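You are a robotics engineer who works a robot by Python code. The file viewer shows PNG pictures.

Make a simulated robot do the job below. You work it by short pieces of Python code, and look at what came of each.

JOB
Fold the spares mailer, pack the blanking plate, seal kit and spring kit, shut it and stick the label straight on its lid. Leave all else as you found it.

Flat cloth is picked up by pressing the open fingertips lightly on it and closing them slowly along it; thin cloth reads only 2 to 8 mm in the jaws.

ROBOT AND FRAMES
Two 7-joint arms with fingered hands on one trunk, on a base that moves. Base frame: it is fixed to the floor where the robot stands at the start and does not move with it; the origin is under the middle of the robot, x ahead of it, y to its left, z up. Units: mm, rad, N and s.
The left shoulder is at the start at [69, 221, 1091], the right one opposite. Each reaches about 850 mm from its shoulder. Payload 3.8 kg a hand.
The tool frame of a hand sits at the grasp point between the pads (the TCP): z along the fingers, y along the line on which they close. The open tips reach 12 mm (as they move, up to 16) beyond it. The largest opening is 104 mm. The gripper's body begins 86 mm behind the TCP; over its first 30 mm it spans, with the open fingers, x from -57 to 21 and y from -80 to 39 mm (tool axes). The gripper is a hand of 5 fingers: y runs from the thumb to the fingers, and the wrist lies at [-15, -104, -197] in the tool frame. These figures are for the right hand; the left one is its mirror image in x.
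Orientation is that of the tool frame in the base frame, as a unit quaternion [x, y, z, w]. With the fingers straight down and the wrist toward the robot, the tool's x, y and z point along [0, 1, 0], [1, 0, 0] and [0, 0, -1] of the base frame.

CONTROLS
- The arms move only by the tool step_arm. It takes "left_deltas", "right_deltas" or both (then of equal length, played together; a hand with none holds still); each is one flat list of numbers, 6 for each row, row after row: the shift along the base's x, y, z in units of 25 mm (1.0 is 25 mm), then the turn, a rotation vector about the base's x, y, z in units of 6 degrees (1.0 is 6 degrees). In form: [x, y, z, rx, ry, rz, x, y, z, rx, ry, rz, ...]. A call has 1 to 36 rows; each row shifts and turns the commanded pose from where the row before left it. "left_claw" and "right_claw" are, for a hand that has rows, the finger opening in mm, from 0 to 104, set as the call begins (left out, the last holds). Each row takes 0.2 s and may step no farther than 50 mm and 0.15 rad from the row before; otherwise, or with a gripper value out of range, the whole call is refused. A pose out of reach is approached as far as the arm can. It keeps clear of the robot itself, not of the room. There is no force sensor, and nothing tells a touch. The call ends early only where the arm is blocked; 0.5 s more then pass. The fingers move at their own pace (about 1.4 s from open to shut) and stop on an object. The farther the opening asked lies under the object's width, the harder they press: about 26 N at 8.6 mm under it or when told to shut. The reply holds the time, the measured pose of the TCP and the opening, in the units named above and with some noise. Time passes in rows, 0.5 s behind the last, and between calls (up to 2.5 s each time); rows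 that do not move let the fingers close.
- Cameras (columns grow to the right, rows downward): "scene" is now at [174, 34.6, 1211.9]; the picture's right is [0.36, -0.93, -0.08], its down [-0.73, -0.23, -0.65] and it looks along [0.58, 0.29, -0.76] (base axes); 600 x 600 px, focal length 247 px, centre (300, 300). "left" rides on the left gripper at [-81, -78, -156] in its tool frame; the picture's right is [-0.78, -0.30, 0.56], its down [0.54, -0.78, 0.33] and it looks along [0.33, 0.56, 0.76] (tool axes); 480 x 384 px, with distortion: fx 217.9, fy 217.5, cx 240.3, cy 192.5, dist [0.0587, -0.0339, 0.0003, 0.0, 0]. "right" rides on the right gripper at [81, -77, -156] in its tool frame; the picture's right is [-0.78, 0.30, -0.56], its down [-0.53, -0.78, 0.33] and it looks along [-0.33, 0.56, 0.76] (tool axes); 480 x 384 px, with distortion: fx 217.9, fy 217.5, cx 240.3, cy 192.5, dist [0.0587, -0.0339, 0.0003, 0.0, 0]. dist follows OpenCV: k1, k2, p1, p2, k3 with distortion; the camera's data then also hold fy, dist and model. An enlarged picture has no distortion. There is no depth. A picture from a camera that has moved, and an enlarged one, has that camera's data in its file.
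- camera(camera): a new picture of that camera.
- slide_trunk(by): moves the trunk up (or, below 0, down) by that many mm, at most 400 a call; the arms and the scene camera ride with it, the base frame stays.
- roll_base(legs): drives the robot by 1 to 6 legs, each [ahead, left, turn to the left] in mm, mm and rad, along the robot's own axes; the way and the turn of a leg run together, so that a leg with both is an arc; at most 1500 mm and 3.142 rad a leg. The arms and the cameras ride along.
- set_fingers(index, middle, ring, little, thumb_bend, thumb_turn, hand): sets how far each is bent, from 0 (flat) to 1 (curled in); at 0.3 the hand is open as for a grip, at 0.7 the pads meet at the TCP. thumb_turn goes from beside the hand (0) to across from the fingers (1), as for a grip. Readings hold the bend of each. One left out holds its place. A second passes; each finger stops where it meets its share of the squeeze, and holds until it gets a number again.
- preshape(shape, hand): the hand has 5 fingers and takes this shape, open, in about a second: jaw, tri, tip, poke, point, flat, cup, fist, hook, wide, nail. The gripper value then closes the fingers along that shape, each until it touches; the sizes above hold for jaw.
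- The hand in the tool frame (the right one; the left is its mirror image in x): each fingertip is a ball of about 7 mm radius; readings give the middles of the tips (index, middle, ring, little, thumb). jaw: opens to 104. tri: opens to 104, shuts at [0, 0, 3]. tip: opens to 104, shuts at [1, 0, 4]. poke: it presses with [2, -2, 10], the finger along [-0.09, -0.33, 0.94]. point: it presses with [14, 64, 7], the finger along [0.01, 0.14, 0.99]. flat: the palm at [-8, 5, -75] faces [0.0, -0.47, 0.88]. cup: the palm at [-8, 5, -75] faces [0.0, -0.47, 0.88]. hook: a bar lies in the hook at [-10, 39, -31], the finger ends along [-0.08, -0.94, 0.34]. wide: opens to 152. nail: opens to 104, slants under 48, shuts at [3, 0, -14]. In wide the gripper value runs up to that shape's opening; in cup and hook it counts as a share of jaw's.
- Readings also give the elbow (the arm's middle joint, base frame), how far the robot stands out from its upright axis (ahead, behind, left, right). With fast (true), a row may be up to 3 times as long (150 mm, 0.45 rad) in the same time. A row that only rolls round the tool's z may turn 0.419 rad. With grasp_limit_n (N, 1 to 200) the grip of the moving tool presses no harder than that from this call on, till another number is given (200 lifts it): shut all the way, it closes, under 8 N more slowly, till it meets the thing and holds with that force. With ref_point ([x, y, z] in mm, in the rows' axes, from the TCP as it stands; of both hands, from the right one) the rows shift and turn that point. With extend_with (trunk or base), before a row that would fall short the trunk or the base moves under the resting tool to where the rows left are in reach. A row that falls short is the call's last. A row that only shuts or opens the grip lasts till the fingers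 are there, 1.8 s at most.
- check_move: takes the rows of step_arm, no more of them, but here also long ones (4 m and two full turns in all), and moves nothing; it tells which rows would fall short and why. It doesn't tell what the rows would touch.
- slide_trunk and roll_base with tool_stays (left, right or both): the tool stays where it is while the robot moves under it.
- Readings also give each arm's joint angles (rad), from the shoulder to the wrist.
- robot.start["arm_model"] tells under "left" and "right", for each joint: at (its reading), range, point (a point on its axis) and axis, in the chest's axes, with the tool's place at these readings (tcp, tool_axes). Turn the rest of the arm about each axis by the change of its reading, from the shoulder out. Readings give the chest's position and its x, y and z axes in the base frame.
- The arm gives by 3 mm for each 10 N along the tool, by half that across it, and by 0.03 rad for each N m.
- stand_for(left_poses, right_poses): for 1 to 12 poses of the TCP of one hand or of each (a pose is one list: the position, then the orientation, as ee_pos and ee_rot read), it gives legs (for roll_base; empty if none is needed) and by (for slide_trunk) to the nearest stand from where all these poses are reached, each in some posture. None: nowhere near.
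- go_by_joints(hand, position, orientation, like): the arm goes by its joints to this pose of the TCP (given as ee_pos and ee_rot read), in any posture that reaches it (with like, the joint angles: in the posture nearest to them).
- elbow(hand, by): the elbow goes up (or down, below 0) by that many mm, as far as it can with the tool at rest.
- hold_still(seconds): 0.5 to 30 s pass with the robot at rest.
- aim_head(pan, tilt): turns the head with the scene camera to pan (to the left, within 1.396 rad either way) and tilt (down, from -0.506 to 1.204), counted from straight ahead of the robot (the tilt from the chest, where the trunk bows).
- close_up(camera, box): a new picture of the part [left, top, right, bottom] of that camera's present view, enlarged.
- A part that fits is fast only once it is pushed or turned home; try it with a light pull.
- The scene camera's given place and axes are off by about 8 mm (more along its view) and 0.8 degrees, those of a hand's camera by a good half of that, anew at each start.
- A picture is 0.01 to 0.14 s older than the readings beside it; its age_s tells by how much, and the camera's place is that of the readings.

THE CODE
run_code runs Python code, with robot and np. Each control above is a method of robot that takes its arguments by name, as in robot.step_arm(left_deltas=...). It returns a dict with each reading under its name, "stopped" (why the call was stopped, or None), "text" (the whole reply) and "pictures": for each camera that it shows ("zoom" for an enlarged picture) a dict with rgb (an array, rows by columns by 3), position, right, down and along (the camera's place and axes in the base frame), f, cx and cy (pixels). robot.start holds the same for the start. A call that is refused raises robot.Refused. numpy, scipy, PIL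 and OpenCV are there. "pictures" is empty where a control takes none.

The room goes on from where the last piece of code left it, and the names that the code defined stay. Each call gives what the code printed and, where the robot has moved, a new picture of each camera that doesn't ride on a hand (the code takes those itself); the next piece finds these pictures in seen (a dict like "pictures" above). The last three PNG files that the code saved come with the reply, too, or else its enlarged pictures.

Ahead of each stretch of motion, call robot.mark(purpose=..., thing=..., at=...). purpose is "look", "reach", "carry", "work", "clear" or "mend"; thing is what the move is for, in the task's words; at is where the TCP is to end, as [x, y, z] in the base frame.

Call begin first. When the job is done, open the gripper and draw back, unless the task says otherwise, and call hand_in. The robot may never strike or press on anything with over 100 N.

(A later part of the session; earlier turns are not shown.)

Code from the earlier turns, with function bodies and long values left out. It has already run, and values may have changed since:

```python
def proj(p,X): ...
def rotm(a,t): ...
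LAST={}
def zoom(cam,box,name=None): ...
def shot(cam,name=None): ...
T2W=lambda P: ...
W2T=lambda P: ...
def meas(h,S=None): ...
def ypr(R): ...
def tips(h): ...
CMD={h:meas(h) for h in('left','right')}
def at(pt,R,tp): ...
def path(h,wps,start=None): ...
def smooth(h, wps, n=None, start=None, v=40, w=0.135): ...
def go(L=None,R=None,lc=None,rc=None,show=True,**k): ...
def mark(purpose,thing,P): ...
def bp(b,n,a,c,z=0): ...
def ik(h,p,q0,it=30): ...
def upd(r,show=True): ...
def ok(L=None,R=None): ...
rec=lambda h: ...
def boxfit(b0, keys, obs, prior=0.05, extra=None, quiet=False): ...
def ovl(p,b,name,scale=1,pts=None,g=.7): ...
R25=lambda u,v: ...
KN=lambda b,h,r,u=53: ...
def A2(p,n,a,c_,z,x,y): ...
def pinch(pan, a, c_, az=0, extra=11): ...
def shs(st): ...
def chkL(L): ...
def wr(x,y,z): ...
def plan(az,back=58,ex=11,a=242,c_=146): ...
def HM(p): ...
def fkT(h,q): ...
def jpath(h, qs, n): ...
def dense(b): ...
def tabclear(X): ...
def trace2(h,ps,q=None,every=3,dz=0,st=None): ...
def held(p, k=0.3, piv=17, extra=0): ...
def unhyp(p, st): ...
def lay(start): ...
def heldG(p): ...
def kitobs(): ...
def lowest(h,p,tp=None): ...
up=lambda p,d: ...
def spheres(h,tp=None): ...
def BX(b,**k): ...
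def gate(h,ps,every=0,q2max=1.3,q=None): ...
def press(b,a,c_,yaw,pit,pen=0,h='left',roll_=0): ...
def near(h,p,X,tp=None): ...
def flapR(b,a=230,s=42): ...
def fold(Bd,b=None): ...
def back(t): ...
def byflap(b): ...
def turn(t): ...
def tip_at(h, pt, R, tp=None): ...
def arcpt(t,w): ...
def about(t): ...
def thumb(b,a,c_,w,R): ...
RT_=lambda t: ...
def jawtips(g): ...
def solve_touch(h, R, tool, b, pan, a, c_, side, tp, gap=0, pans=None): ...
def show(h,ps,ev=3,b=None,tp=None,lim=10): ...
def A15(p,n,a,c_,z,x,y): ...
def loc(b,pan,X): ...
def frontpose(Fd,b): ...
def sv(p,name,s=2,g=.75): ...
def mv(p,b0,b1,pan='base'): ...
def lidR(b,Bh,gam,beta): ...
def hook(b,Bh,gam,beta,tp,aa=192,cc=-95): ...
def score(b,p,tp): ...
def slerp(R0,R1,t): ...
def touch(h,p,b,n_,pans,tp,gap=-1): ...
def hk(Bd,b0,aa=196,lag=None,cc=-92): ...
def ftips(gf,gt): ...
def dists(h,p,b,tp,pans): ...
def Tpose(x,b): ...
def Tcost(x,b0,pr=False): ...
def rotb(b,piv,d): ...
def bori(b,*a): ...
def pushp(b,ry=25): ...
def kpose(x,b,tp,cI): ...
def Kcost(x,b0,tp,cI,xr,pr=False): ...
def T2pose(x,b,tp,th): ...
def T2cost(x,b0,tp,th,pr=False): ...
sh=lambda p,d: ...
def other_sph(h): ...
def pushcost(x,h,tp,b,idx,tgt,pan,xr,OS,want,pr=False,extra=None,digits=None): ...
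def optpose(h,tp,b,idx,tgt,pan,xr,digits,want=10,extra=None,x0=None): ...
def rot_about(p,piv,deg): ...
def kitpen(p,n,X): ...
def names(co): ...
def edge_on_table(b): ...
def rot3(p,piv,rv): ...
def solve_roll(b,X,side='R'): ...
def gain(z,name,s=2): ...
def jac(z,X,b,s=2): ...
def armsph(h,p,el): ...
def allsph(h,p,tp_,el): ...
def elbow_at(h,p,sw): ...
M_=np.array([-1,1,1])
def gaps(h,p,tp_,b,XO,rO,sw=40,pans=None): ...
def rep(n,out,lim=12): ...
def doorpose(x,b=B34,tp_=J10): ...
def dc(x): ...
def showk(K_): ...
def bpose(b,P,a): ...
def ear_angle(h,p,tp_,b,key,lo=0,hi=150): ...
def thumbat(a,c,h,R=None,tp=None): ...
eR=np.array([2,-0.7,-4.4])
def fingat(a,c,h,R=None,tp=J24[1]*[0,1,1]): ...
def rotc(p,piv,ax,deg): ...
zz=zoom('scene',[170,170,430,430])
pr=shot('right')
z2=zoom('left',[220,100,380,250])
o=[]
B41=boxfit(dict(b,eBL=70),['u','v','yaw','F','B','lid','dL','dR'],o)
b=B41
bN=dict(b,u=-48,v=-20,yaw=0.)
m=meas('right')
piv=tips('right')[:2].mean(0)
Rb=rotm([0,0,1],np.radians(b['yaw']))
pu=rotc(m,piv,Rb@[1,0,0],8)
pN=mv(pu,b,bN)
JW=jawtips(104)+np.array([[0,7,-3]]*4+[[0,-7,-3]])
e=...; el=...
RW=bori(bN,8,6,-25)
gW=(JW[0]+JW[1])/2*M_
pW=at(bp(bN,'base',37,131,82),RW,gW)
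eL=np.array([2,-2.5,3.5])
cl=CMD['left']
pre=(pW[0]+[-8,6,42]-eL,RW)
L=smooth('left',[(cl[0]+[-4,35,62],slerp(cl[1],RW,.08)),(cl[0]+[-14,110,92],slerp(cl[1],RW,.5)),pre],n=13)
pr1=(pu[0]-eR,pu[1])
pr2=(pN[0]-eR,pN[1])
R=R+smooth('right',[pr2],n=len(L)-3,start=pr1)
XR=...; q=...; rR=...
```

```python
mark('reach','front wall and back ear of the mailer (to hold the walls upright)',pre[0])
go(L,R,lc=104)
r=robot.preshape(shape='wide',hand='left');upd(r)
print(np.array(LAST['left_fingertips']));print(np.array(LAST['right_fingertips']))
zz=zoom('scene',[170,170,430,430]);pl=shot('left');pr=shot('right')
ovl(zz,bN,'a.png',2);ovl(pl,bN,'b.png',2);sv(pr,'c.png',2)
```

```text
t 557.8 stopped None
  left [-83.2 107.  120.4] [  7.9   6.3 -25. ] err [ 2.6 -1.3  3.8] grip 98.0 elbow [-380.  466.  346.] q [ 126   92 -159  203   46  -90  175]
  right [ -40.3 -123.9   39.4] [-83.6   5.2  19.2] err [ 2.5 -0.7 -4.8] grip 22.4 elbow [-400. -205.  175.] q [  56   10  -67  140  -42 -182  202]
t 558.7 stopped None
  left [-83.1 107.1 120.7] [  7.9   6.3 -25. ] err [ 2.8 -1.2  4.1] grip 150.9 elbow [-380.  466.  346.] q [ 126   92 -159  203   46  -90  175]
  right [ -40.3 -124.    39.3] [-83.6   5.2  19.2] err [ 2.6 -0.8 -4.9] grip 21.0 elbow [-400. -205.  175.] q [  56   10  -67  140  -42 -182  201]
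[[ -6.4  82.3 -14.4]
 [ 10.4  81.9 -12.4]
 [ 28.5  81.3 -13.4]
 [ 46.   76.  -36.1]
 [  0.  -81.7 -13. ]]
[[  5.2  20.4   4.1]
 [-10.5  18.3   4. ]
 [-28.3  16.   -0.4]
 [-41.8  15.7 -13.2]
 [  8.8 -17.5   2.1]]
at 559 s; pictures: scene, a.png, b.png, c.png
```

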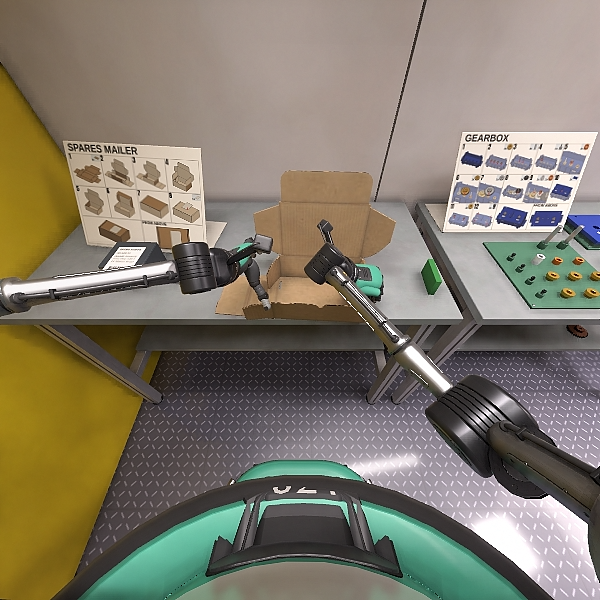

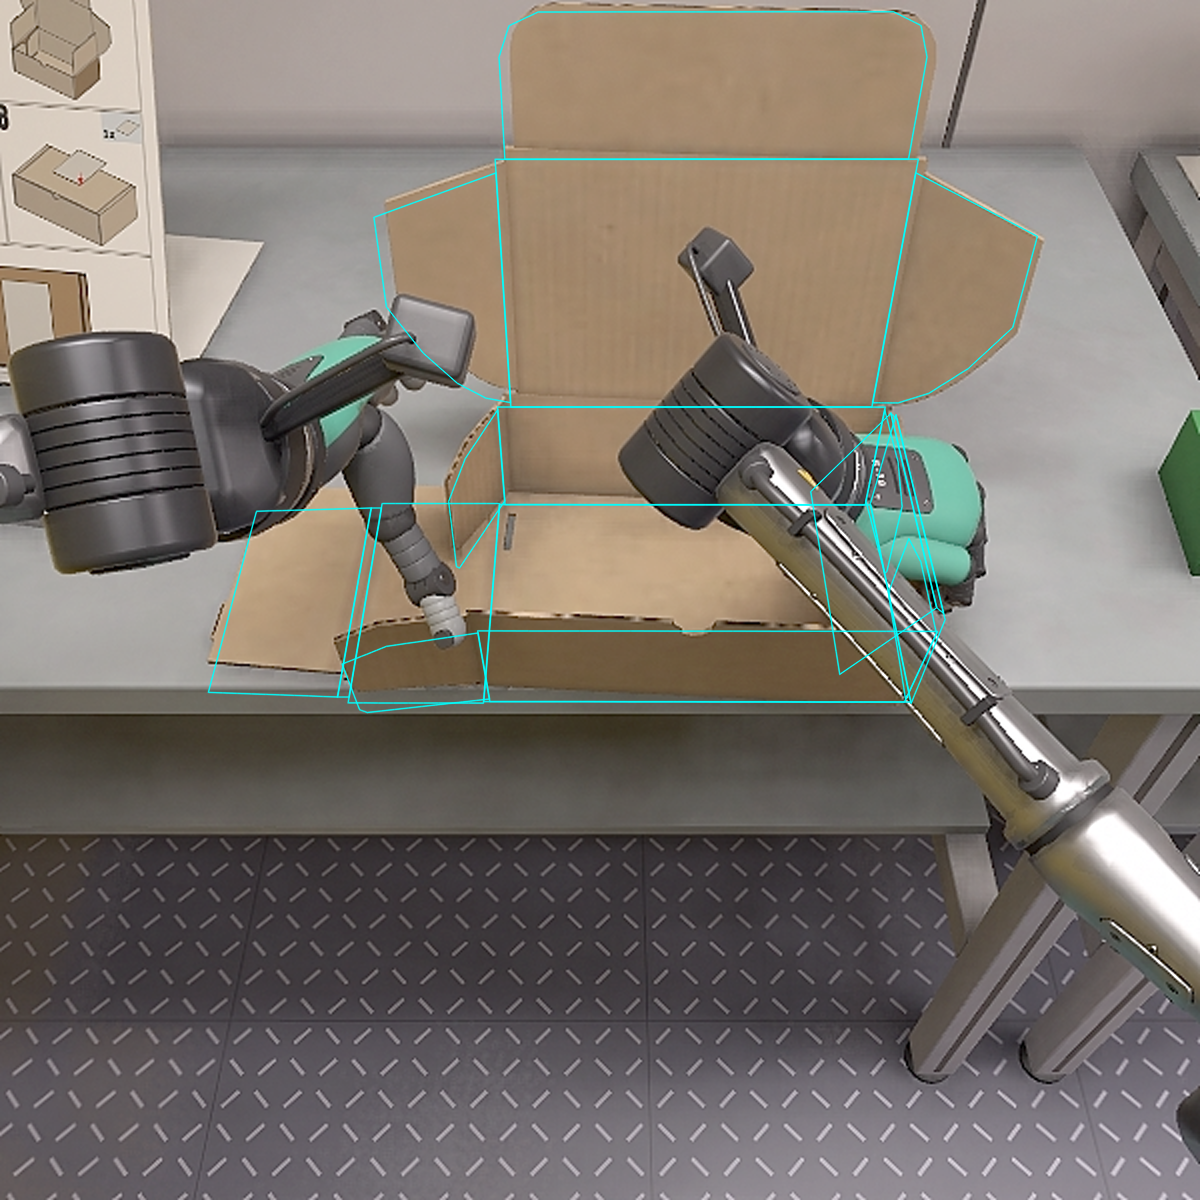

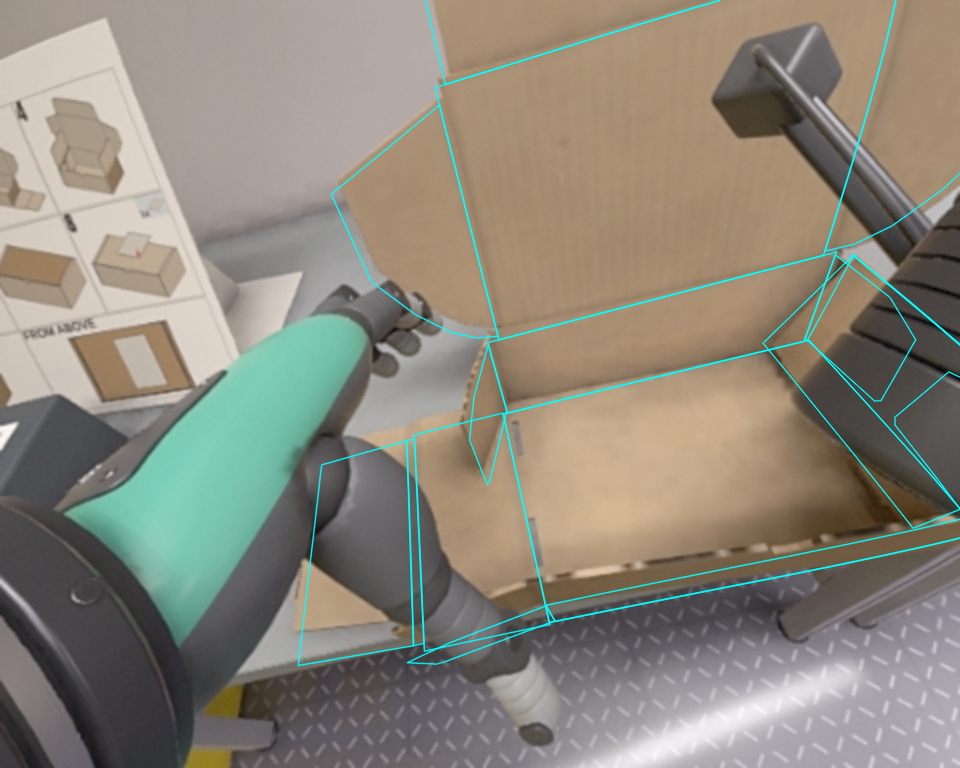

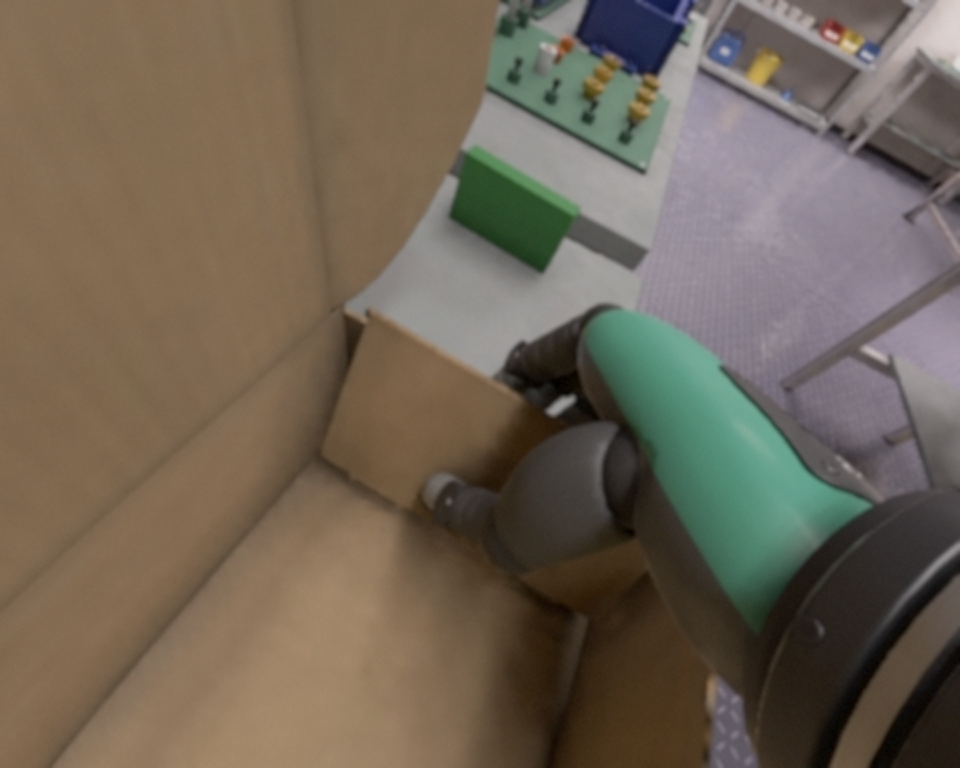

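```python
z1=zoom('scene',[240,245,315,325]);sv(z1,'a.png',2);z2=zoom('left',[190,150,310,330]);sv(z2,'b.png',2)
```

```text
at 559 s; pictures: a.png, b.png
```

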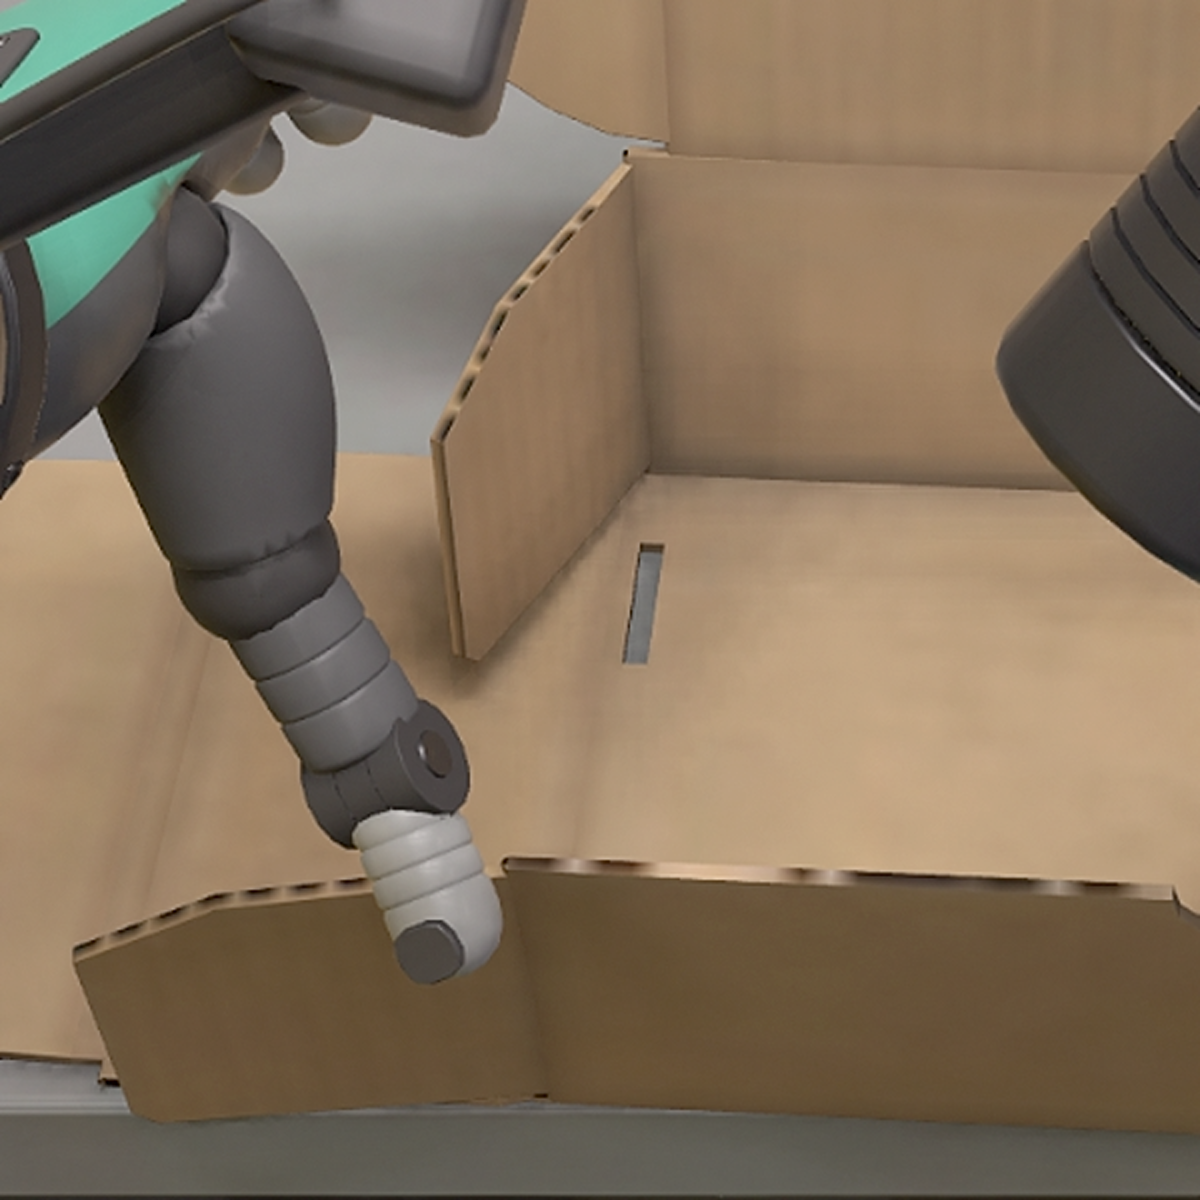

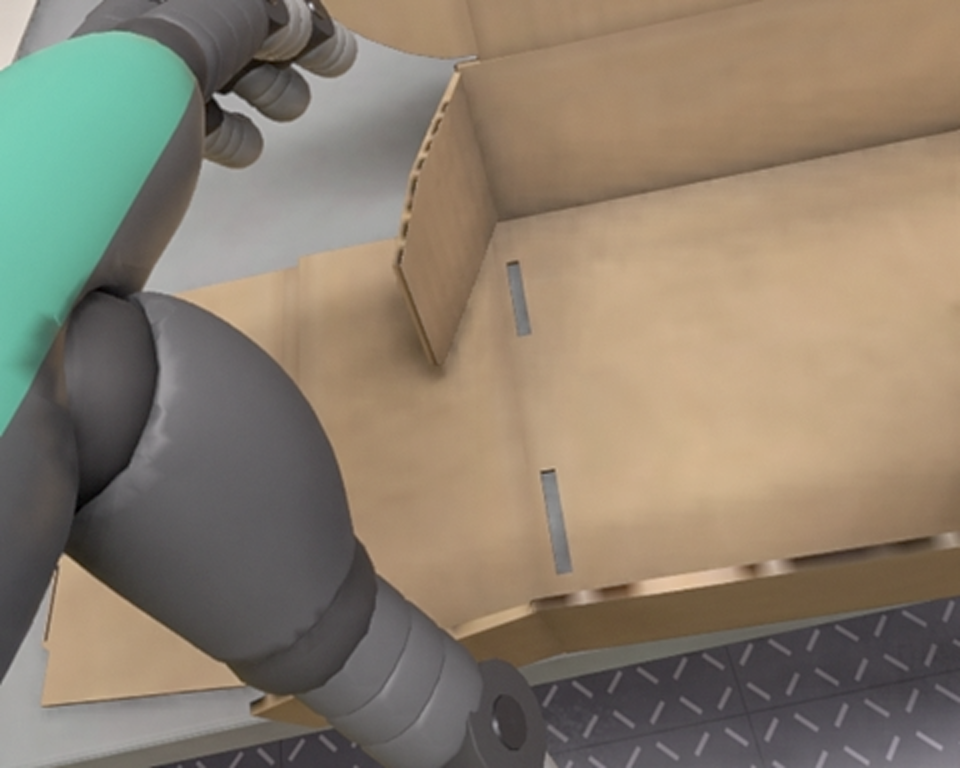

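```python
o=[]
A2(z1,'B',151,115.5,0,625,152);A2(z1,'eBL',145.5,162,0,502,303);A2(z1,'eBL',133,186.5,0,436,441);A2(z1,'eBL',83,186.5,0,460,656);A2(z1,'F',-151,115.5,0,506,863);A2(z1,'eFL',-133,186.5,0,75,955);A2(z1,'base',27,112,1.3,634,663);A2(z1,'base',53,112,1.3,652,544);A2(z1,'F',-76,115.5,-1.3,545,1100)
A2(z2,'B',151,115.5,0,456,66);A2(z2,'eBL',145.5,162,0,412,178);A2(z2,'eBL',133,186.5,0,398,267);A2(z2,'eBL',83,186.5,0,433,364);A2(z2,'F',-151,115.5,0,533,604);A2(z2,'base',27,112,1.3,523,335);A2(z2,'base',53,112,1.3,513,262);A2(z2,'base',-27,112,1.3,548,470);A2(z2,'base',-53,112,1.3,564,573)
A2(zz,'lid',299,107.5,0,505,147);A2(zz,'lid',299,-107.5,0,925,158);A2(zz,'F',-76,-115.5,-1.3,908,702)
B42=boxfit(dict(bN,yaw=-2.5,u=-42),['u','v','yaw','F','B','lid','eBL','eFL'],o);b=B42
for s_,(a_,c_) in dict(root=(149,115.5),mid=(145.5,162),tip=(133,186.5)).items(): print(s_,loc(b,'base',bp(b,'eBL',a_,c_)).round(1),loc(b,'base',bp(dict(b,B=91),'eBL',a_,c_)).round(1))
print(loc(b,'base',tips('right')).round(1));print(loc(b,'base',tips('left')).round(1))
print(proj(z1,T2W(tips('left'))).round()*2,proj(z2,T2W(tips('left'))).round()*2)
```

```text
{'u': -42.1, 'v': -18.1, 'yaw': -3.1, 'F': 83.9, 'B': 82.8, 'lid': -1.3, 'eBL': 68.0, 'eFL': -7.6}
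res [0.5 3.6 0.4 0.3 0.9 1.  6.3 4.  2.7 1.3 2.6 2.6 2.5 2.6 5.6 0.5 1.1 8.2 0.4 0.2 7.3]
root [[ 85.1 115.5  72.4]] [[ 74.7 115.5  73. ]]
mid [[ 41.9 132.9  74.3]] [[ 31.7 132.9  68.7]]
tip [[ 17.8 142.1  64.8]] [[  9.2 142.1  55.8]]
[[  17.1 -124.9   37.5]
 [   2.2 -125.7   32.3]
 [ -16.2 -126.6   30.4]
 [ -33.1 -128.5   38. ]
 [  13.5  -86.9   37.1]]
[[  30.8  138.3  144. ]
 [  28.6  152.6  135.1]
 [  25.5  169.1  128.3]
 [  14.1  192.8  140.8]
 [-129.8  112.5  121.9]]
[[418.  38.]
 [336.  86.]
 [238. 128.]
 [ 68. 108.]
 [452. 910.]] [[330.  32.]
 [286.  78.]
 [232. 118.]
 [114. 140.]
 [562. 836.]]
at 559 s; pictures: none, as the robot has not moved
```

```python
eL=np.array([2.7,-1.3,3.9]);Rb=rotm([0,0,1],np.radians(b['yaw']))
RW=bori(b,10,6,-25);TW=np.array([[-6.3,68,-2],[10.6,68,-1],[28,68,-4],[45,64,-25],[0,-67.5,-2.5]])
pW=at(bp(b,'base',37,137,80),RW,TW[1]);print(loc(b,'base',TW@RW.T+pW[0]).round(1))
nR,XR,rR=allsph('right',meas('right'),np.array(LAST['right_fingertips']),W2T(LAST['right_elbow']))
n,out=gaps('left',pW,TW*M_,b,XR,rR,sw=70,pans=['F','B','lid','dL','eBL','eFL']);print(rep(n,out,30))
L=path('left',[(pW[0]-eL+[-1,0,12],RW,3),(pW[0]-eL+[0,0,-3],RW,2)]);gate('left',L);ok(L)
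mark('work','front and back walls of the mailer (hold them upright)',pW[0])
go(L,lc=122)
print(np.array(LAST['left_fingertips']));print(loc(b,'base',tips('left')).round(1))
z1=zoom('scene',[240,245,315,325]);ovl(z1,b,'a.png',2);z2=zoom('left',[170,130,310,380]);sv(z2,'b.png',2)
```

```text
[[ 38.8 122.2  88. ]
 [ 37.  137.   80. ]
 [ 34.5 153.9  75.4]
 [ 25.2 176.9  86.8]
 [-94.8 104.7  71.6]]
{'F': ('thumbtip', 2.3), 'eBL': ('middletip', -0.8), 'eFL': ('thumb', 6.6)}
left end q [ 119.   84. -162.  187.   38.  -80.  177.] bad []
check 5 rows: every row is in reach
left fingertips at the last pose, as now bent (base frame): [[643.0, 71.0, 949.0], [637.0, 84.0, 940.0], [630.0, 99.0, 934.0], [613.0, 119.0, 946.0], [494.0, 3.0, 926.0]]
t 560.2 stopped None
  left [-65.7  98.7  76.3] [  6.9   6.7 -24.9] err [ 1.  -1.1  5.3] grip 122.7 elbow [-366.  444.  328.] q [ 120   83 -163  188   37  -81  178]
  right [ -40.5 -124.1   39.6] [-83.6   5.2  19.2] err [ 2.3 -0.9 -4.6] grip 22.6 elbow [-401. -201.  173.] q [  56   10  -67  140  -42 -182  202]
[[ -5.3  65.8  -1.3]
 [ 10.8  67.9  -1.8]
 [ 28.   66.8  -4.1]
 [ 42.8  64.1 -24. ]
 [  0.9 -64.7  -2.3]]
[[ 34.8 122.5  85.9]
 [ 35.  137.6  79.8]
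 [ 31.6 153.8  74.6]
 [ 23.8 174.6  86. ]
 [-93.7 105.9  68.9]]
at 560 s; pictures: scene, a.png, b.png
```

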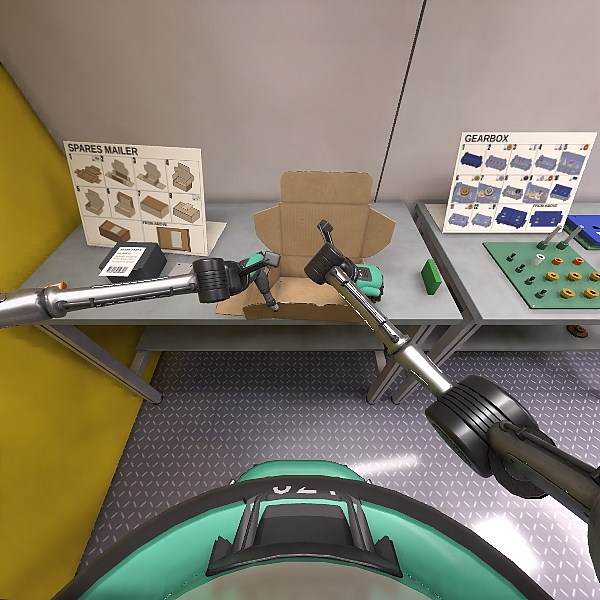

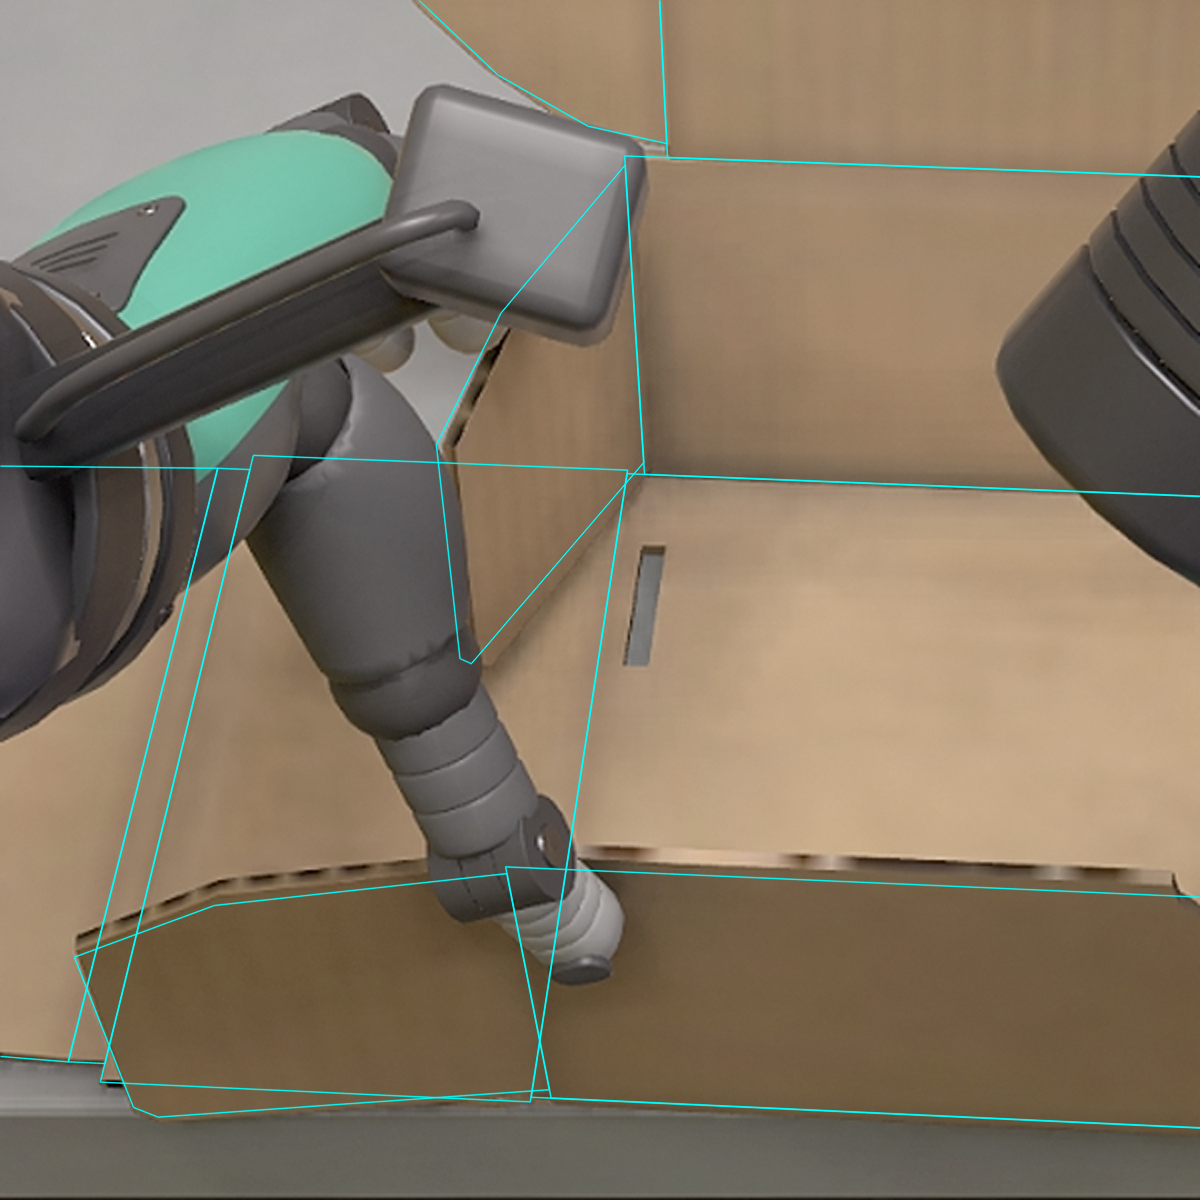

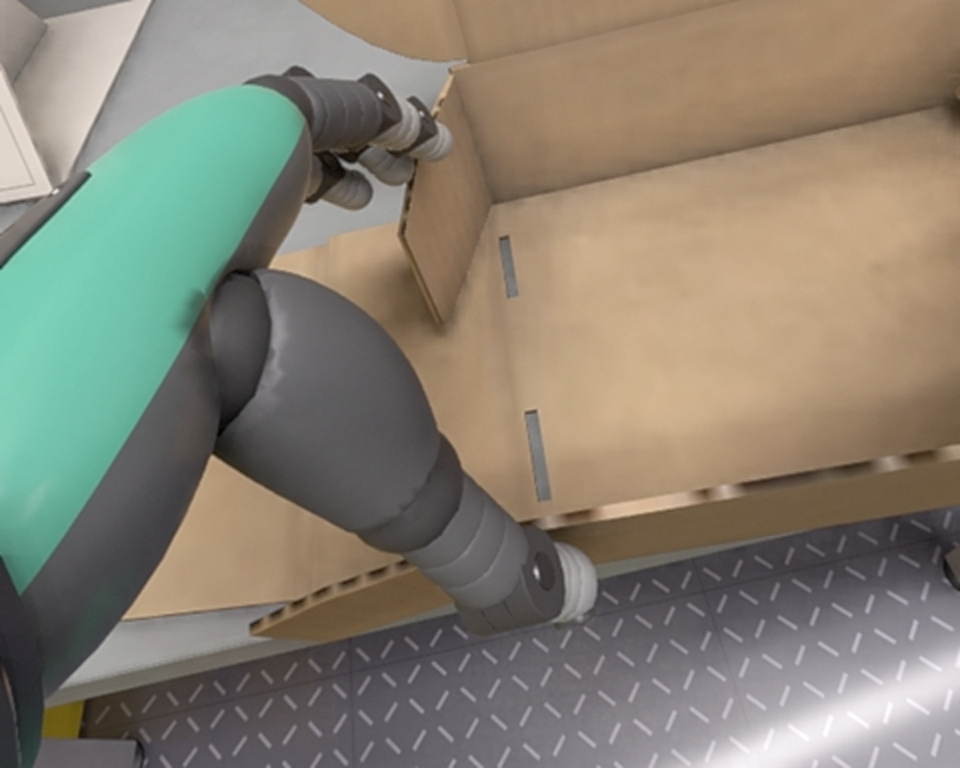

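```python
cl=CMD['left'];cr=CMD['right']
L=path('left',[(cl[0]+Rb@[1,-0.5,-4],cl[1],2),(cl[0]+Rb@[1,-0.5,-4],cl[1],2)]);R=path('right',[(cr[0],cr[1],1)])
go(L,R,lc=100,rc=24)
print(np.array(LAST['left_fingertips']));print(loc(b,'base',tips('left')).round(1));print(np.array(LAST['right_fingertips']))
z1=zoom('scene',[240,245,315,325]);ovl(z1,dict(b,F=90,B=90),'a.png',2);z2=zoom('left',[170,130,310,380]);sv(z2,'b.png',2);z3=zoom('right',[135,140,255,260]);gain(z3,'c.png')
```

```text
t 561.6 stopped None
  left [-63.7  96.5  70.3] [  6.9   6.4 -25. ] err [ 2.  -2.9  3.3] grip 101.5 elbow [-364.  446.  324.] q [ 119   83 -163  186   37  -80  178]
  right [ -40.2 -124.3   39.3] [-83.7   5.3  19.1] err [ 2.6 -1.  -4.9] grip 24.5 elbow [-397. -200.  174.] q [  57   10  -67  140  -42 -182  202]
[[ -6.8  57.5   3.4]
 [ 11.2  56.5   4. ]
 [ 28.8  56.3  -0.6]
 [ 42.9  54.7 -17.7]
 [ -0.2 -61.6   1.2]]
[[ 29.8 115.7  75. ]
 [ 26.9 131.5  66.8]
 [ 23.9 149.2  63.6]
 [ 17.8 168.4  72.9]
 [-87.9 101.9  60.9]]
[[  5.7  21.6   4.7]
 [-11.1  19.1   4.6]
 [-27.4  15.9   0. ]
 [-44.   17.4 -13.4]
 [  4.  -17.1   3.2]]
at 562 s; pictures: scene, a.png, b.png, c.png
```

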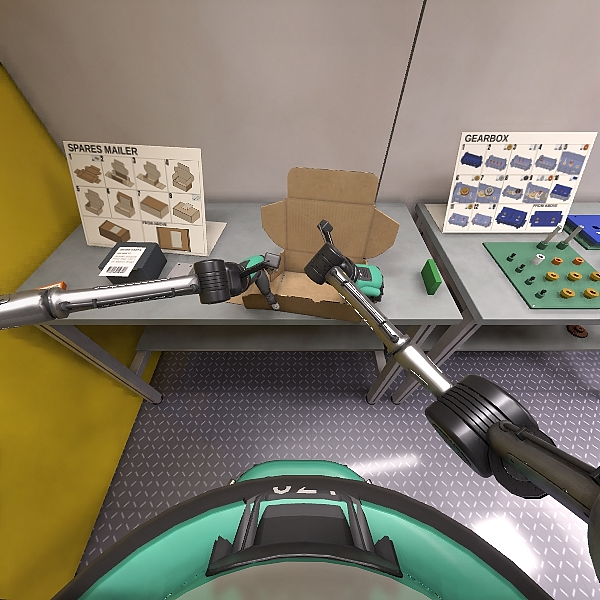

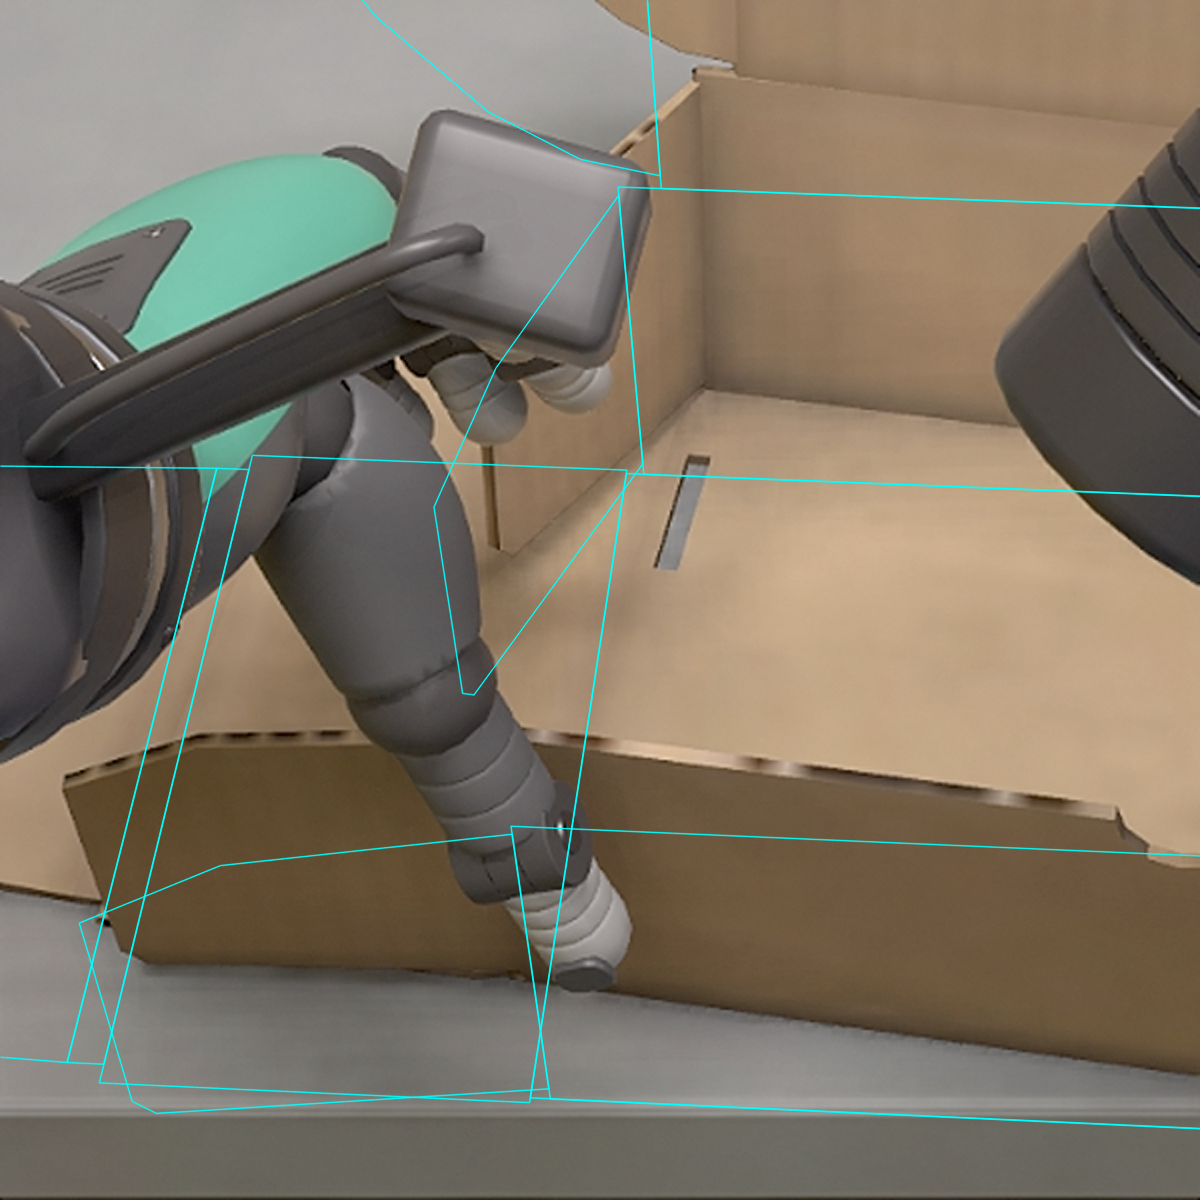

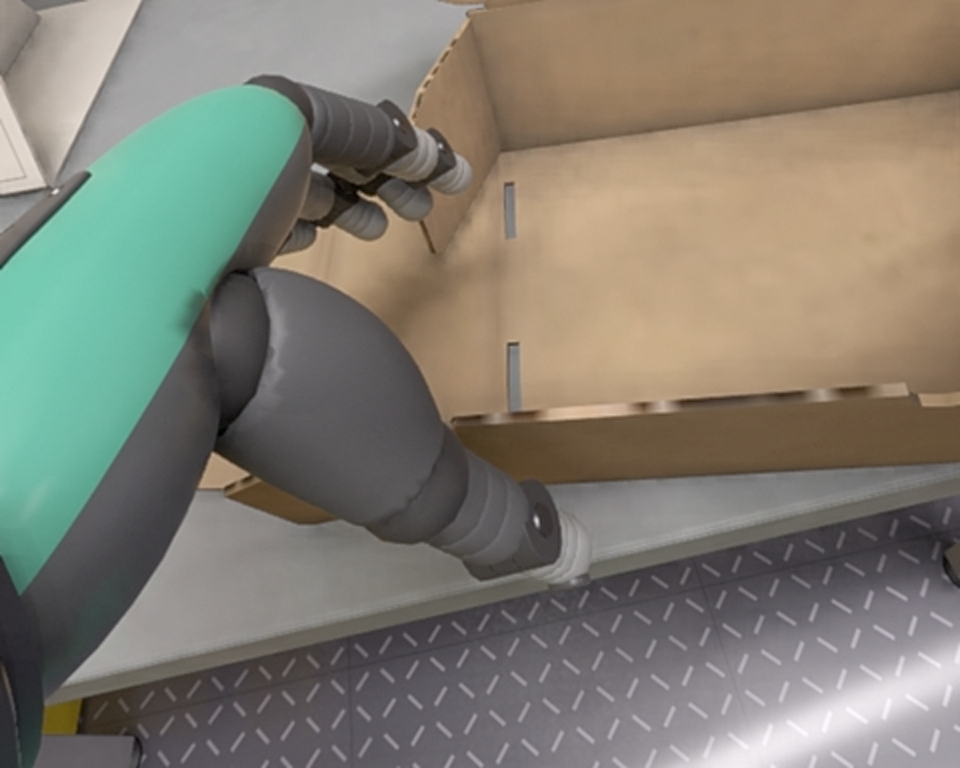

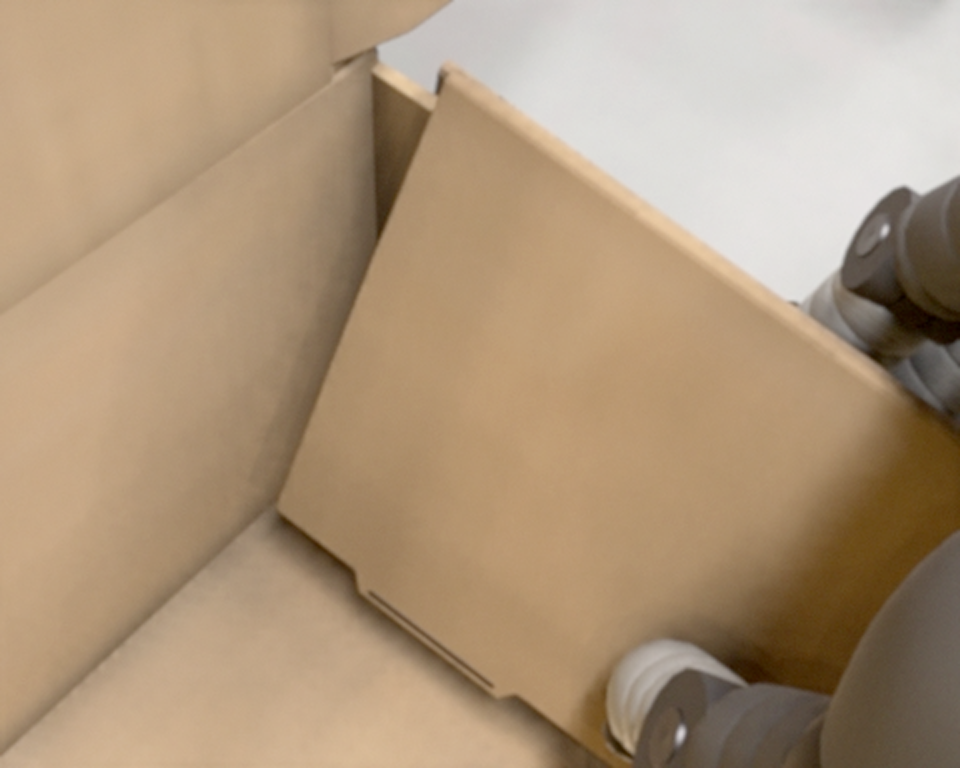

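```python
zz=zoom('scene',[170,170,430,430]);sv(zz,'a.png',2)
o=[]
A2(z1,'B',151,115.5,0,693,70);A2(z1,'eBL',83,186.5,0,493,548);A2(z1,'eFL',-133,186.5,0,64,785);A2(z1,'eFL',-145.5,162,0,200,737);A2(z1,'base',27,112,1.3,666,568);A2(z1,'base',53,112,1.3,699,457);A2(z1,'F',-76,115.5,-1.3,520,975);A2(z1,'F',-151,13,0,1118,812)
A2(z2,'B',151,115.5,0,468,13);A2(z2,'eBL',145.5,162,0,417,100);A2(z2,'eBL',83,186.5,0,433,252);A2(z2,'F',-151,115.5,0,453,422);A2(z2,'base',27,112,1.3,510,238);A2(z2,'base',53,112,1.3,509,183);A2(z2,'base',-27,112,1.3,513,343);A2(z2,'F',-151,13,0,907,387)
A2(z3,'iR',73,-201,-1.3,447,75);A2(z3,'B',151,-116,0,377,50);A2(z3,'iR',70,-274,-1.3,279,513);A2(z3,'iR',29,-276.5,-1.3,497,697)
B43=boxfit(dict(b,yaw=-10,u=-27),['u','v','yaw','F','B','eBL','eFL','iR'],o);b=B43
for s_,(a_,c_) in dict(root=(149,115.5),mid=(145.5,162),tip=(133,186.5)).items(): print(s_,loc(b,'base',bp(b,'eBL',a_,c_)).round(1))
print(loc(b,'base',tips('right')).round(1));print(loc(b,'base',tips('left')).round(1))
for y_,r_ in((-86,19),(-86,28)):
    p=bpose(b,(8,-115.5,28),(y_,3,r_));q,e,el=ik('right',p,LAST['right_joint angles']);print(np.round(q*100),e)
ovl(zz,b,'a.png',2)
```

```text
{'u': -30.4, 'v': -19.1, 'yaw': -9.8, 'F': 85.7, 'B': 83.0, 'eBL': 67.6, 'eFL': -7.7, 'iR': 110.8}
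res [2.2 0.8 1.1 2.9 4.3 4.8 4.9 7.6 0.6 3.8 0.2 1.7 3.2 1.5 2.4 3.6 3.2 3.6 1.3 3.5]
root [[ 84.9 115.5  72.5]]
mid [[ 41.7 133.2  74.2]]
tip [[ 17.7 142.5  64.5]]
[[  21.  -124.3   37.2]
 [   5.1 -126.8   31.6]
 [ -12.  -128.5   30.3]
 [ -31.  -134.9   37.6]
 [   8.2  -87.8   34.5]]
[[   4.3  117.4   75. ]
 [  -0.4  132.7   66.8]
 [  -5.4  149.9   63.6]
 [ -13.7  168.3   72.9]
 [-110.9   89.9   60.9]]
[  60.    2.  -60.  127.  -45. -188.  216.] 6.490940057009764e-08
[  53.    7.  -64.  136.  -51. -181.  227.] 8.864876569522841e-05
at 562 s; pictures: a.png
```

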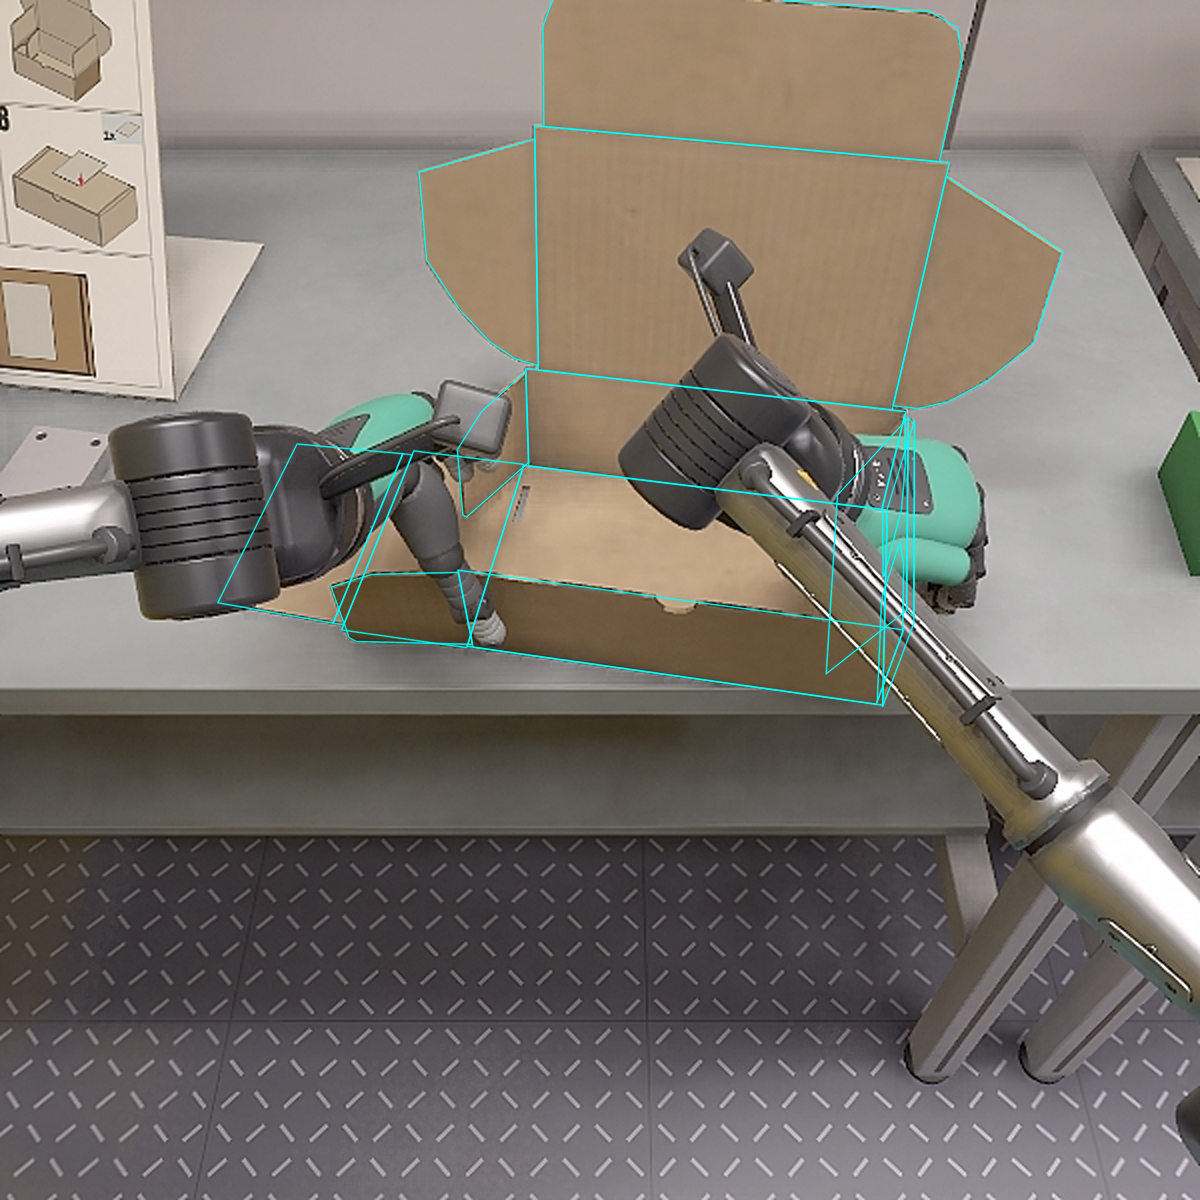

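```python
eL=np.array([2.0,-1.5,3.6]);Rb=rotm([0,0,1],np.radians(b['yaw']))
RW=bori(b,9,4,-25);TW=np.array([[-6.3,71,-3.5],[10.6,71,-3.2],[28,70,-6],[45,67,-27],[0,-69,-4.5]])
pW=at(bp(b,'base',45,132.3,81.5),RW,TW[1]);print(loc(b,'base',TW@RW.T+pW[0]).round(1))
n,out=gaps('left',pW,TW*M_,b,XR,rR,sw=70,pans=['F','B','lid','dL','eBL','eFL']);print(rep(n,out,30))
cl=CMD['left']
L=path('left',[(cl[0]+Rb@[4,2,20],slerp(cl[1],RW,.3),1),(pW[0]-eL+[0,0,11],RW,2),(pW[0]-eL+[0,0,-7],RW,3)]);gate('left',L);ok(L)
mark('mend','front and back walls of the mailer (hold them upright)',pW[0])
go(L,lc=129)
print(np.array(LAST['left_fingertips']));print(loc(b,'base',tips('left')).round(1))
z1=zoom('scene',[240,235,315,315]);ovl(z1,b,'a.png',2);z2=zoom('left',[170,130,310,380]);sv(z2,'b.png',2)
```

```text
[[ 46.9 117.2  88.9]
 [ 45.  132.3  81.5]
 [ 41.7 148.9  76.6]
 [ 34.1 172.3  88.2]
 [-91.9 101.4  77.4]]
{'F': ('thumbtip', 2.0), 'eBL': ('middletip', -1.1), 'eFL': ('thumbtip', 9.4)}
left end q [ 129.   78. -169.  169.   65.  -60.  150.] bad []
check 6 rows: every row is in reach
left fingertips at the last pose, as now bent (base frame): [[658.0, 52.0, 926.0], [653.0, 66.0, 918.0], [648.0, 83.0, 915.0], [639.0, 102.0, 925.0], [545.0, 21.0, 916.0]]
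t 563.3 stopped None
  left [-33.9  93.   75.9] [ -0.5   5.3 -24.6] err [ 2.6 -2.1  6.9] grip 129.2 elbow [-349.  430.  339.] q [ 129   78 -168  170   61  -62  153]
  right [ -40.7 -124.    39.5] [-83.5   5.3  19.1] err [ 2.1 -0.8 -4.7] grip 25.0 elbow [-399. -201.  175.] q [  56   10  -67  140  -42 -182  202]
[[ -6.   70.9  -4.9]
 [  9.9  72.8  -4.3]
 [ 28.   72.1  -8.4]
 [ 43.1  67.4 -27.4]
 [  1.  -72.3  -5.5]]
[[ 46.9 117.8  87.9]
 [ 47.2 132.2  80.9]
 [ 43.9 150.1  77. ]
 [ 34.8 170.5  87.5]
 [-94.6 101.3  72.3]]
at 563 s; pictures: scene, a.png, b.png
```

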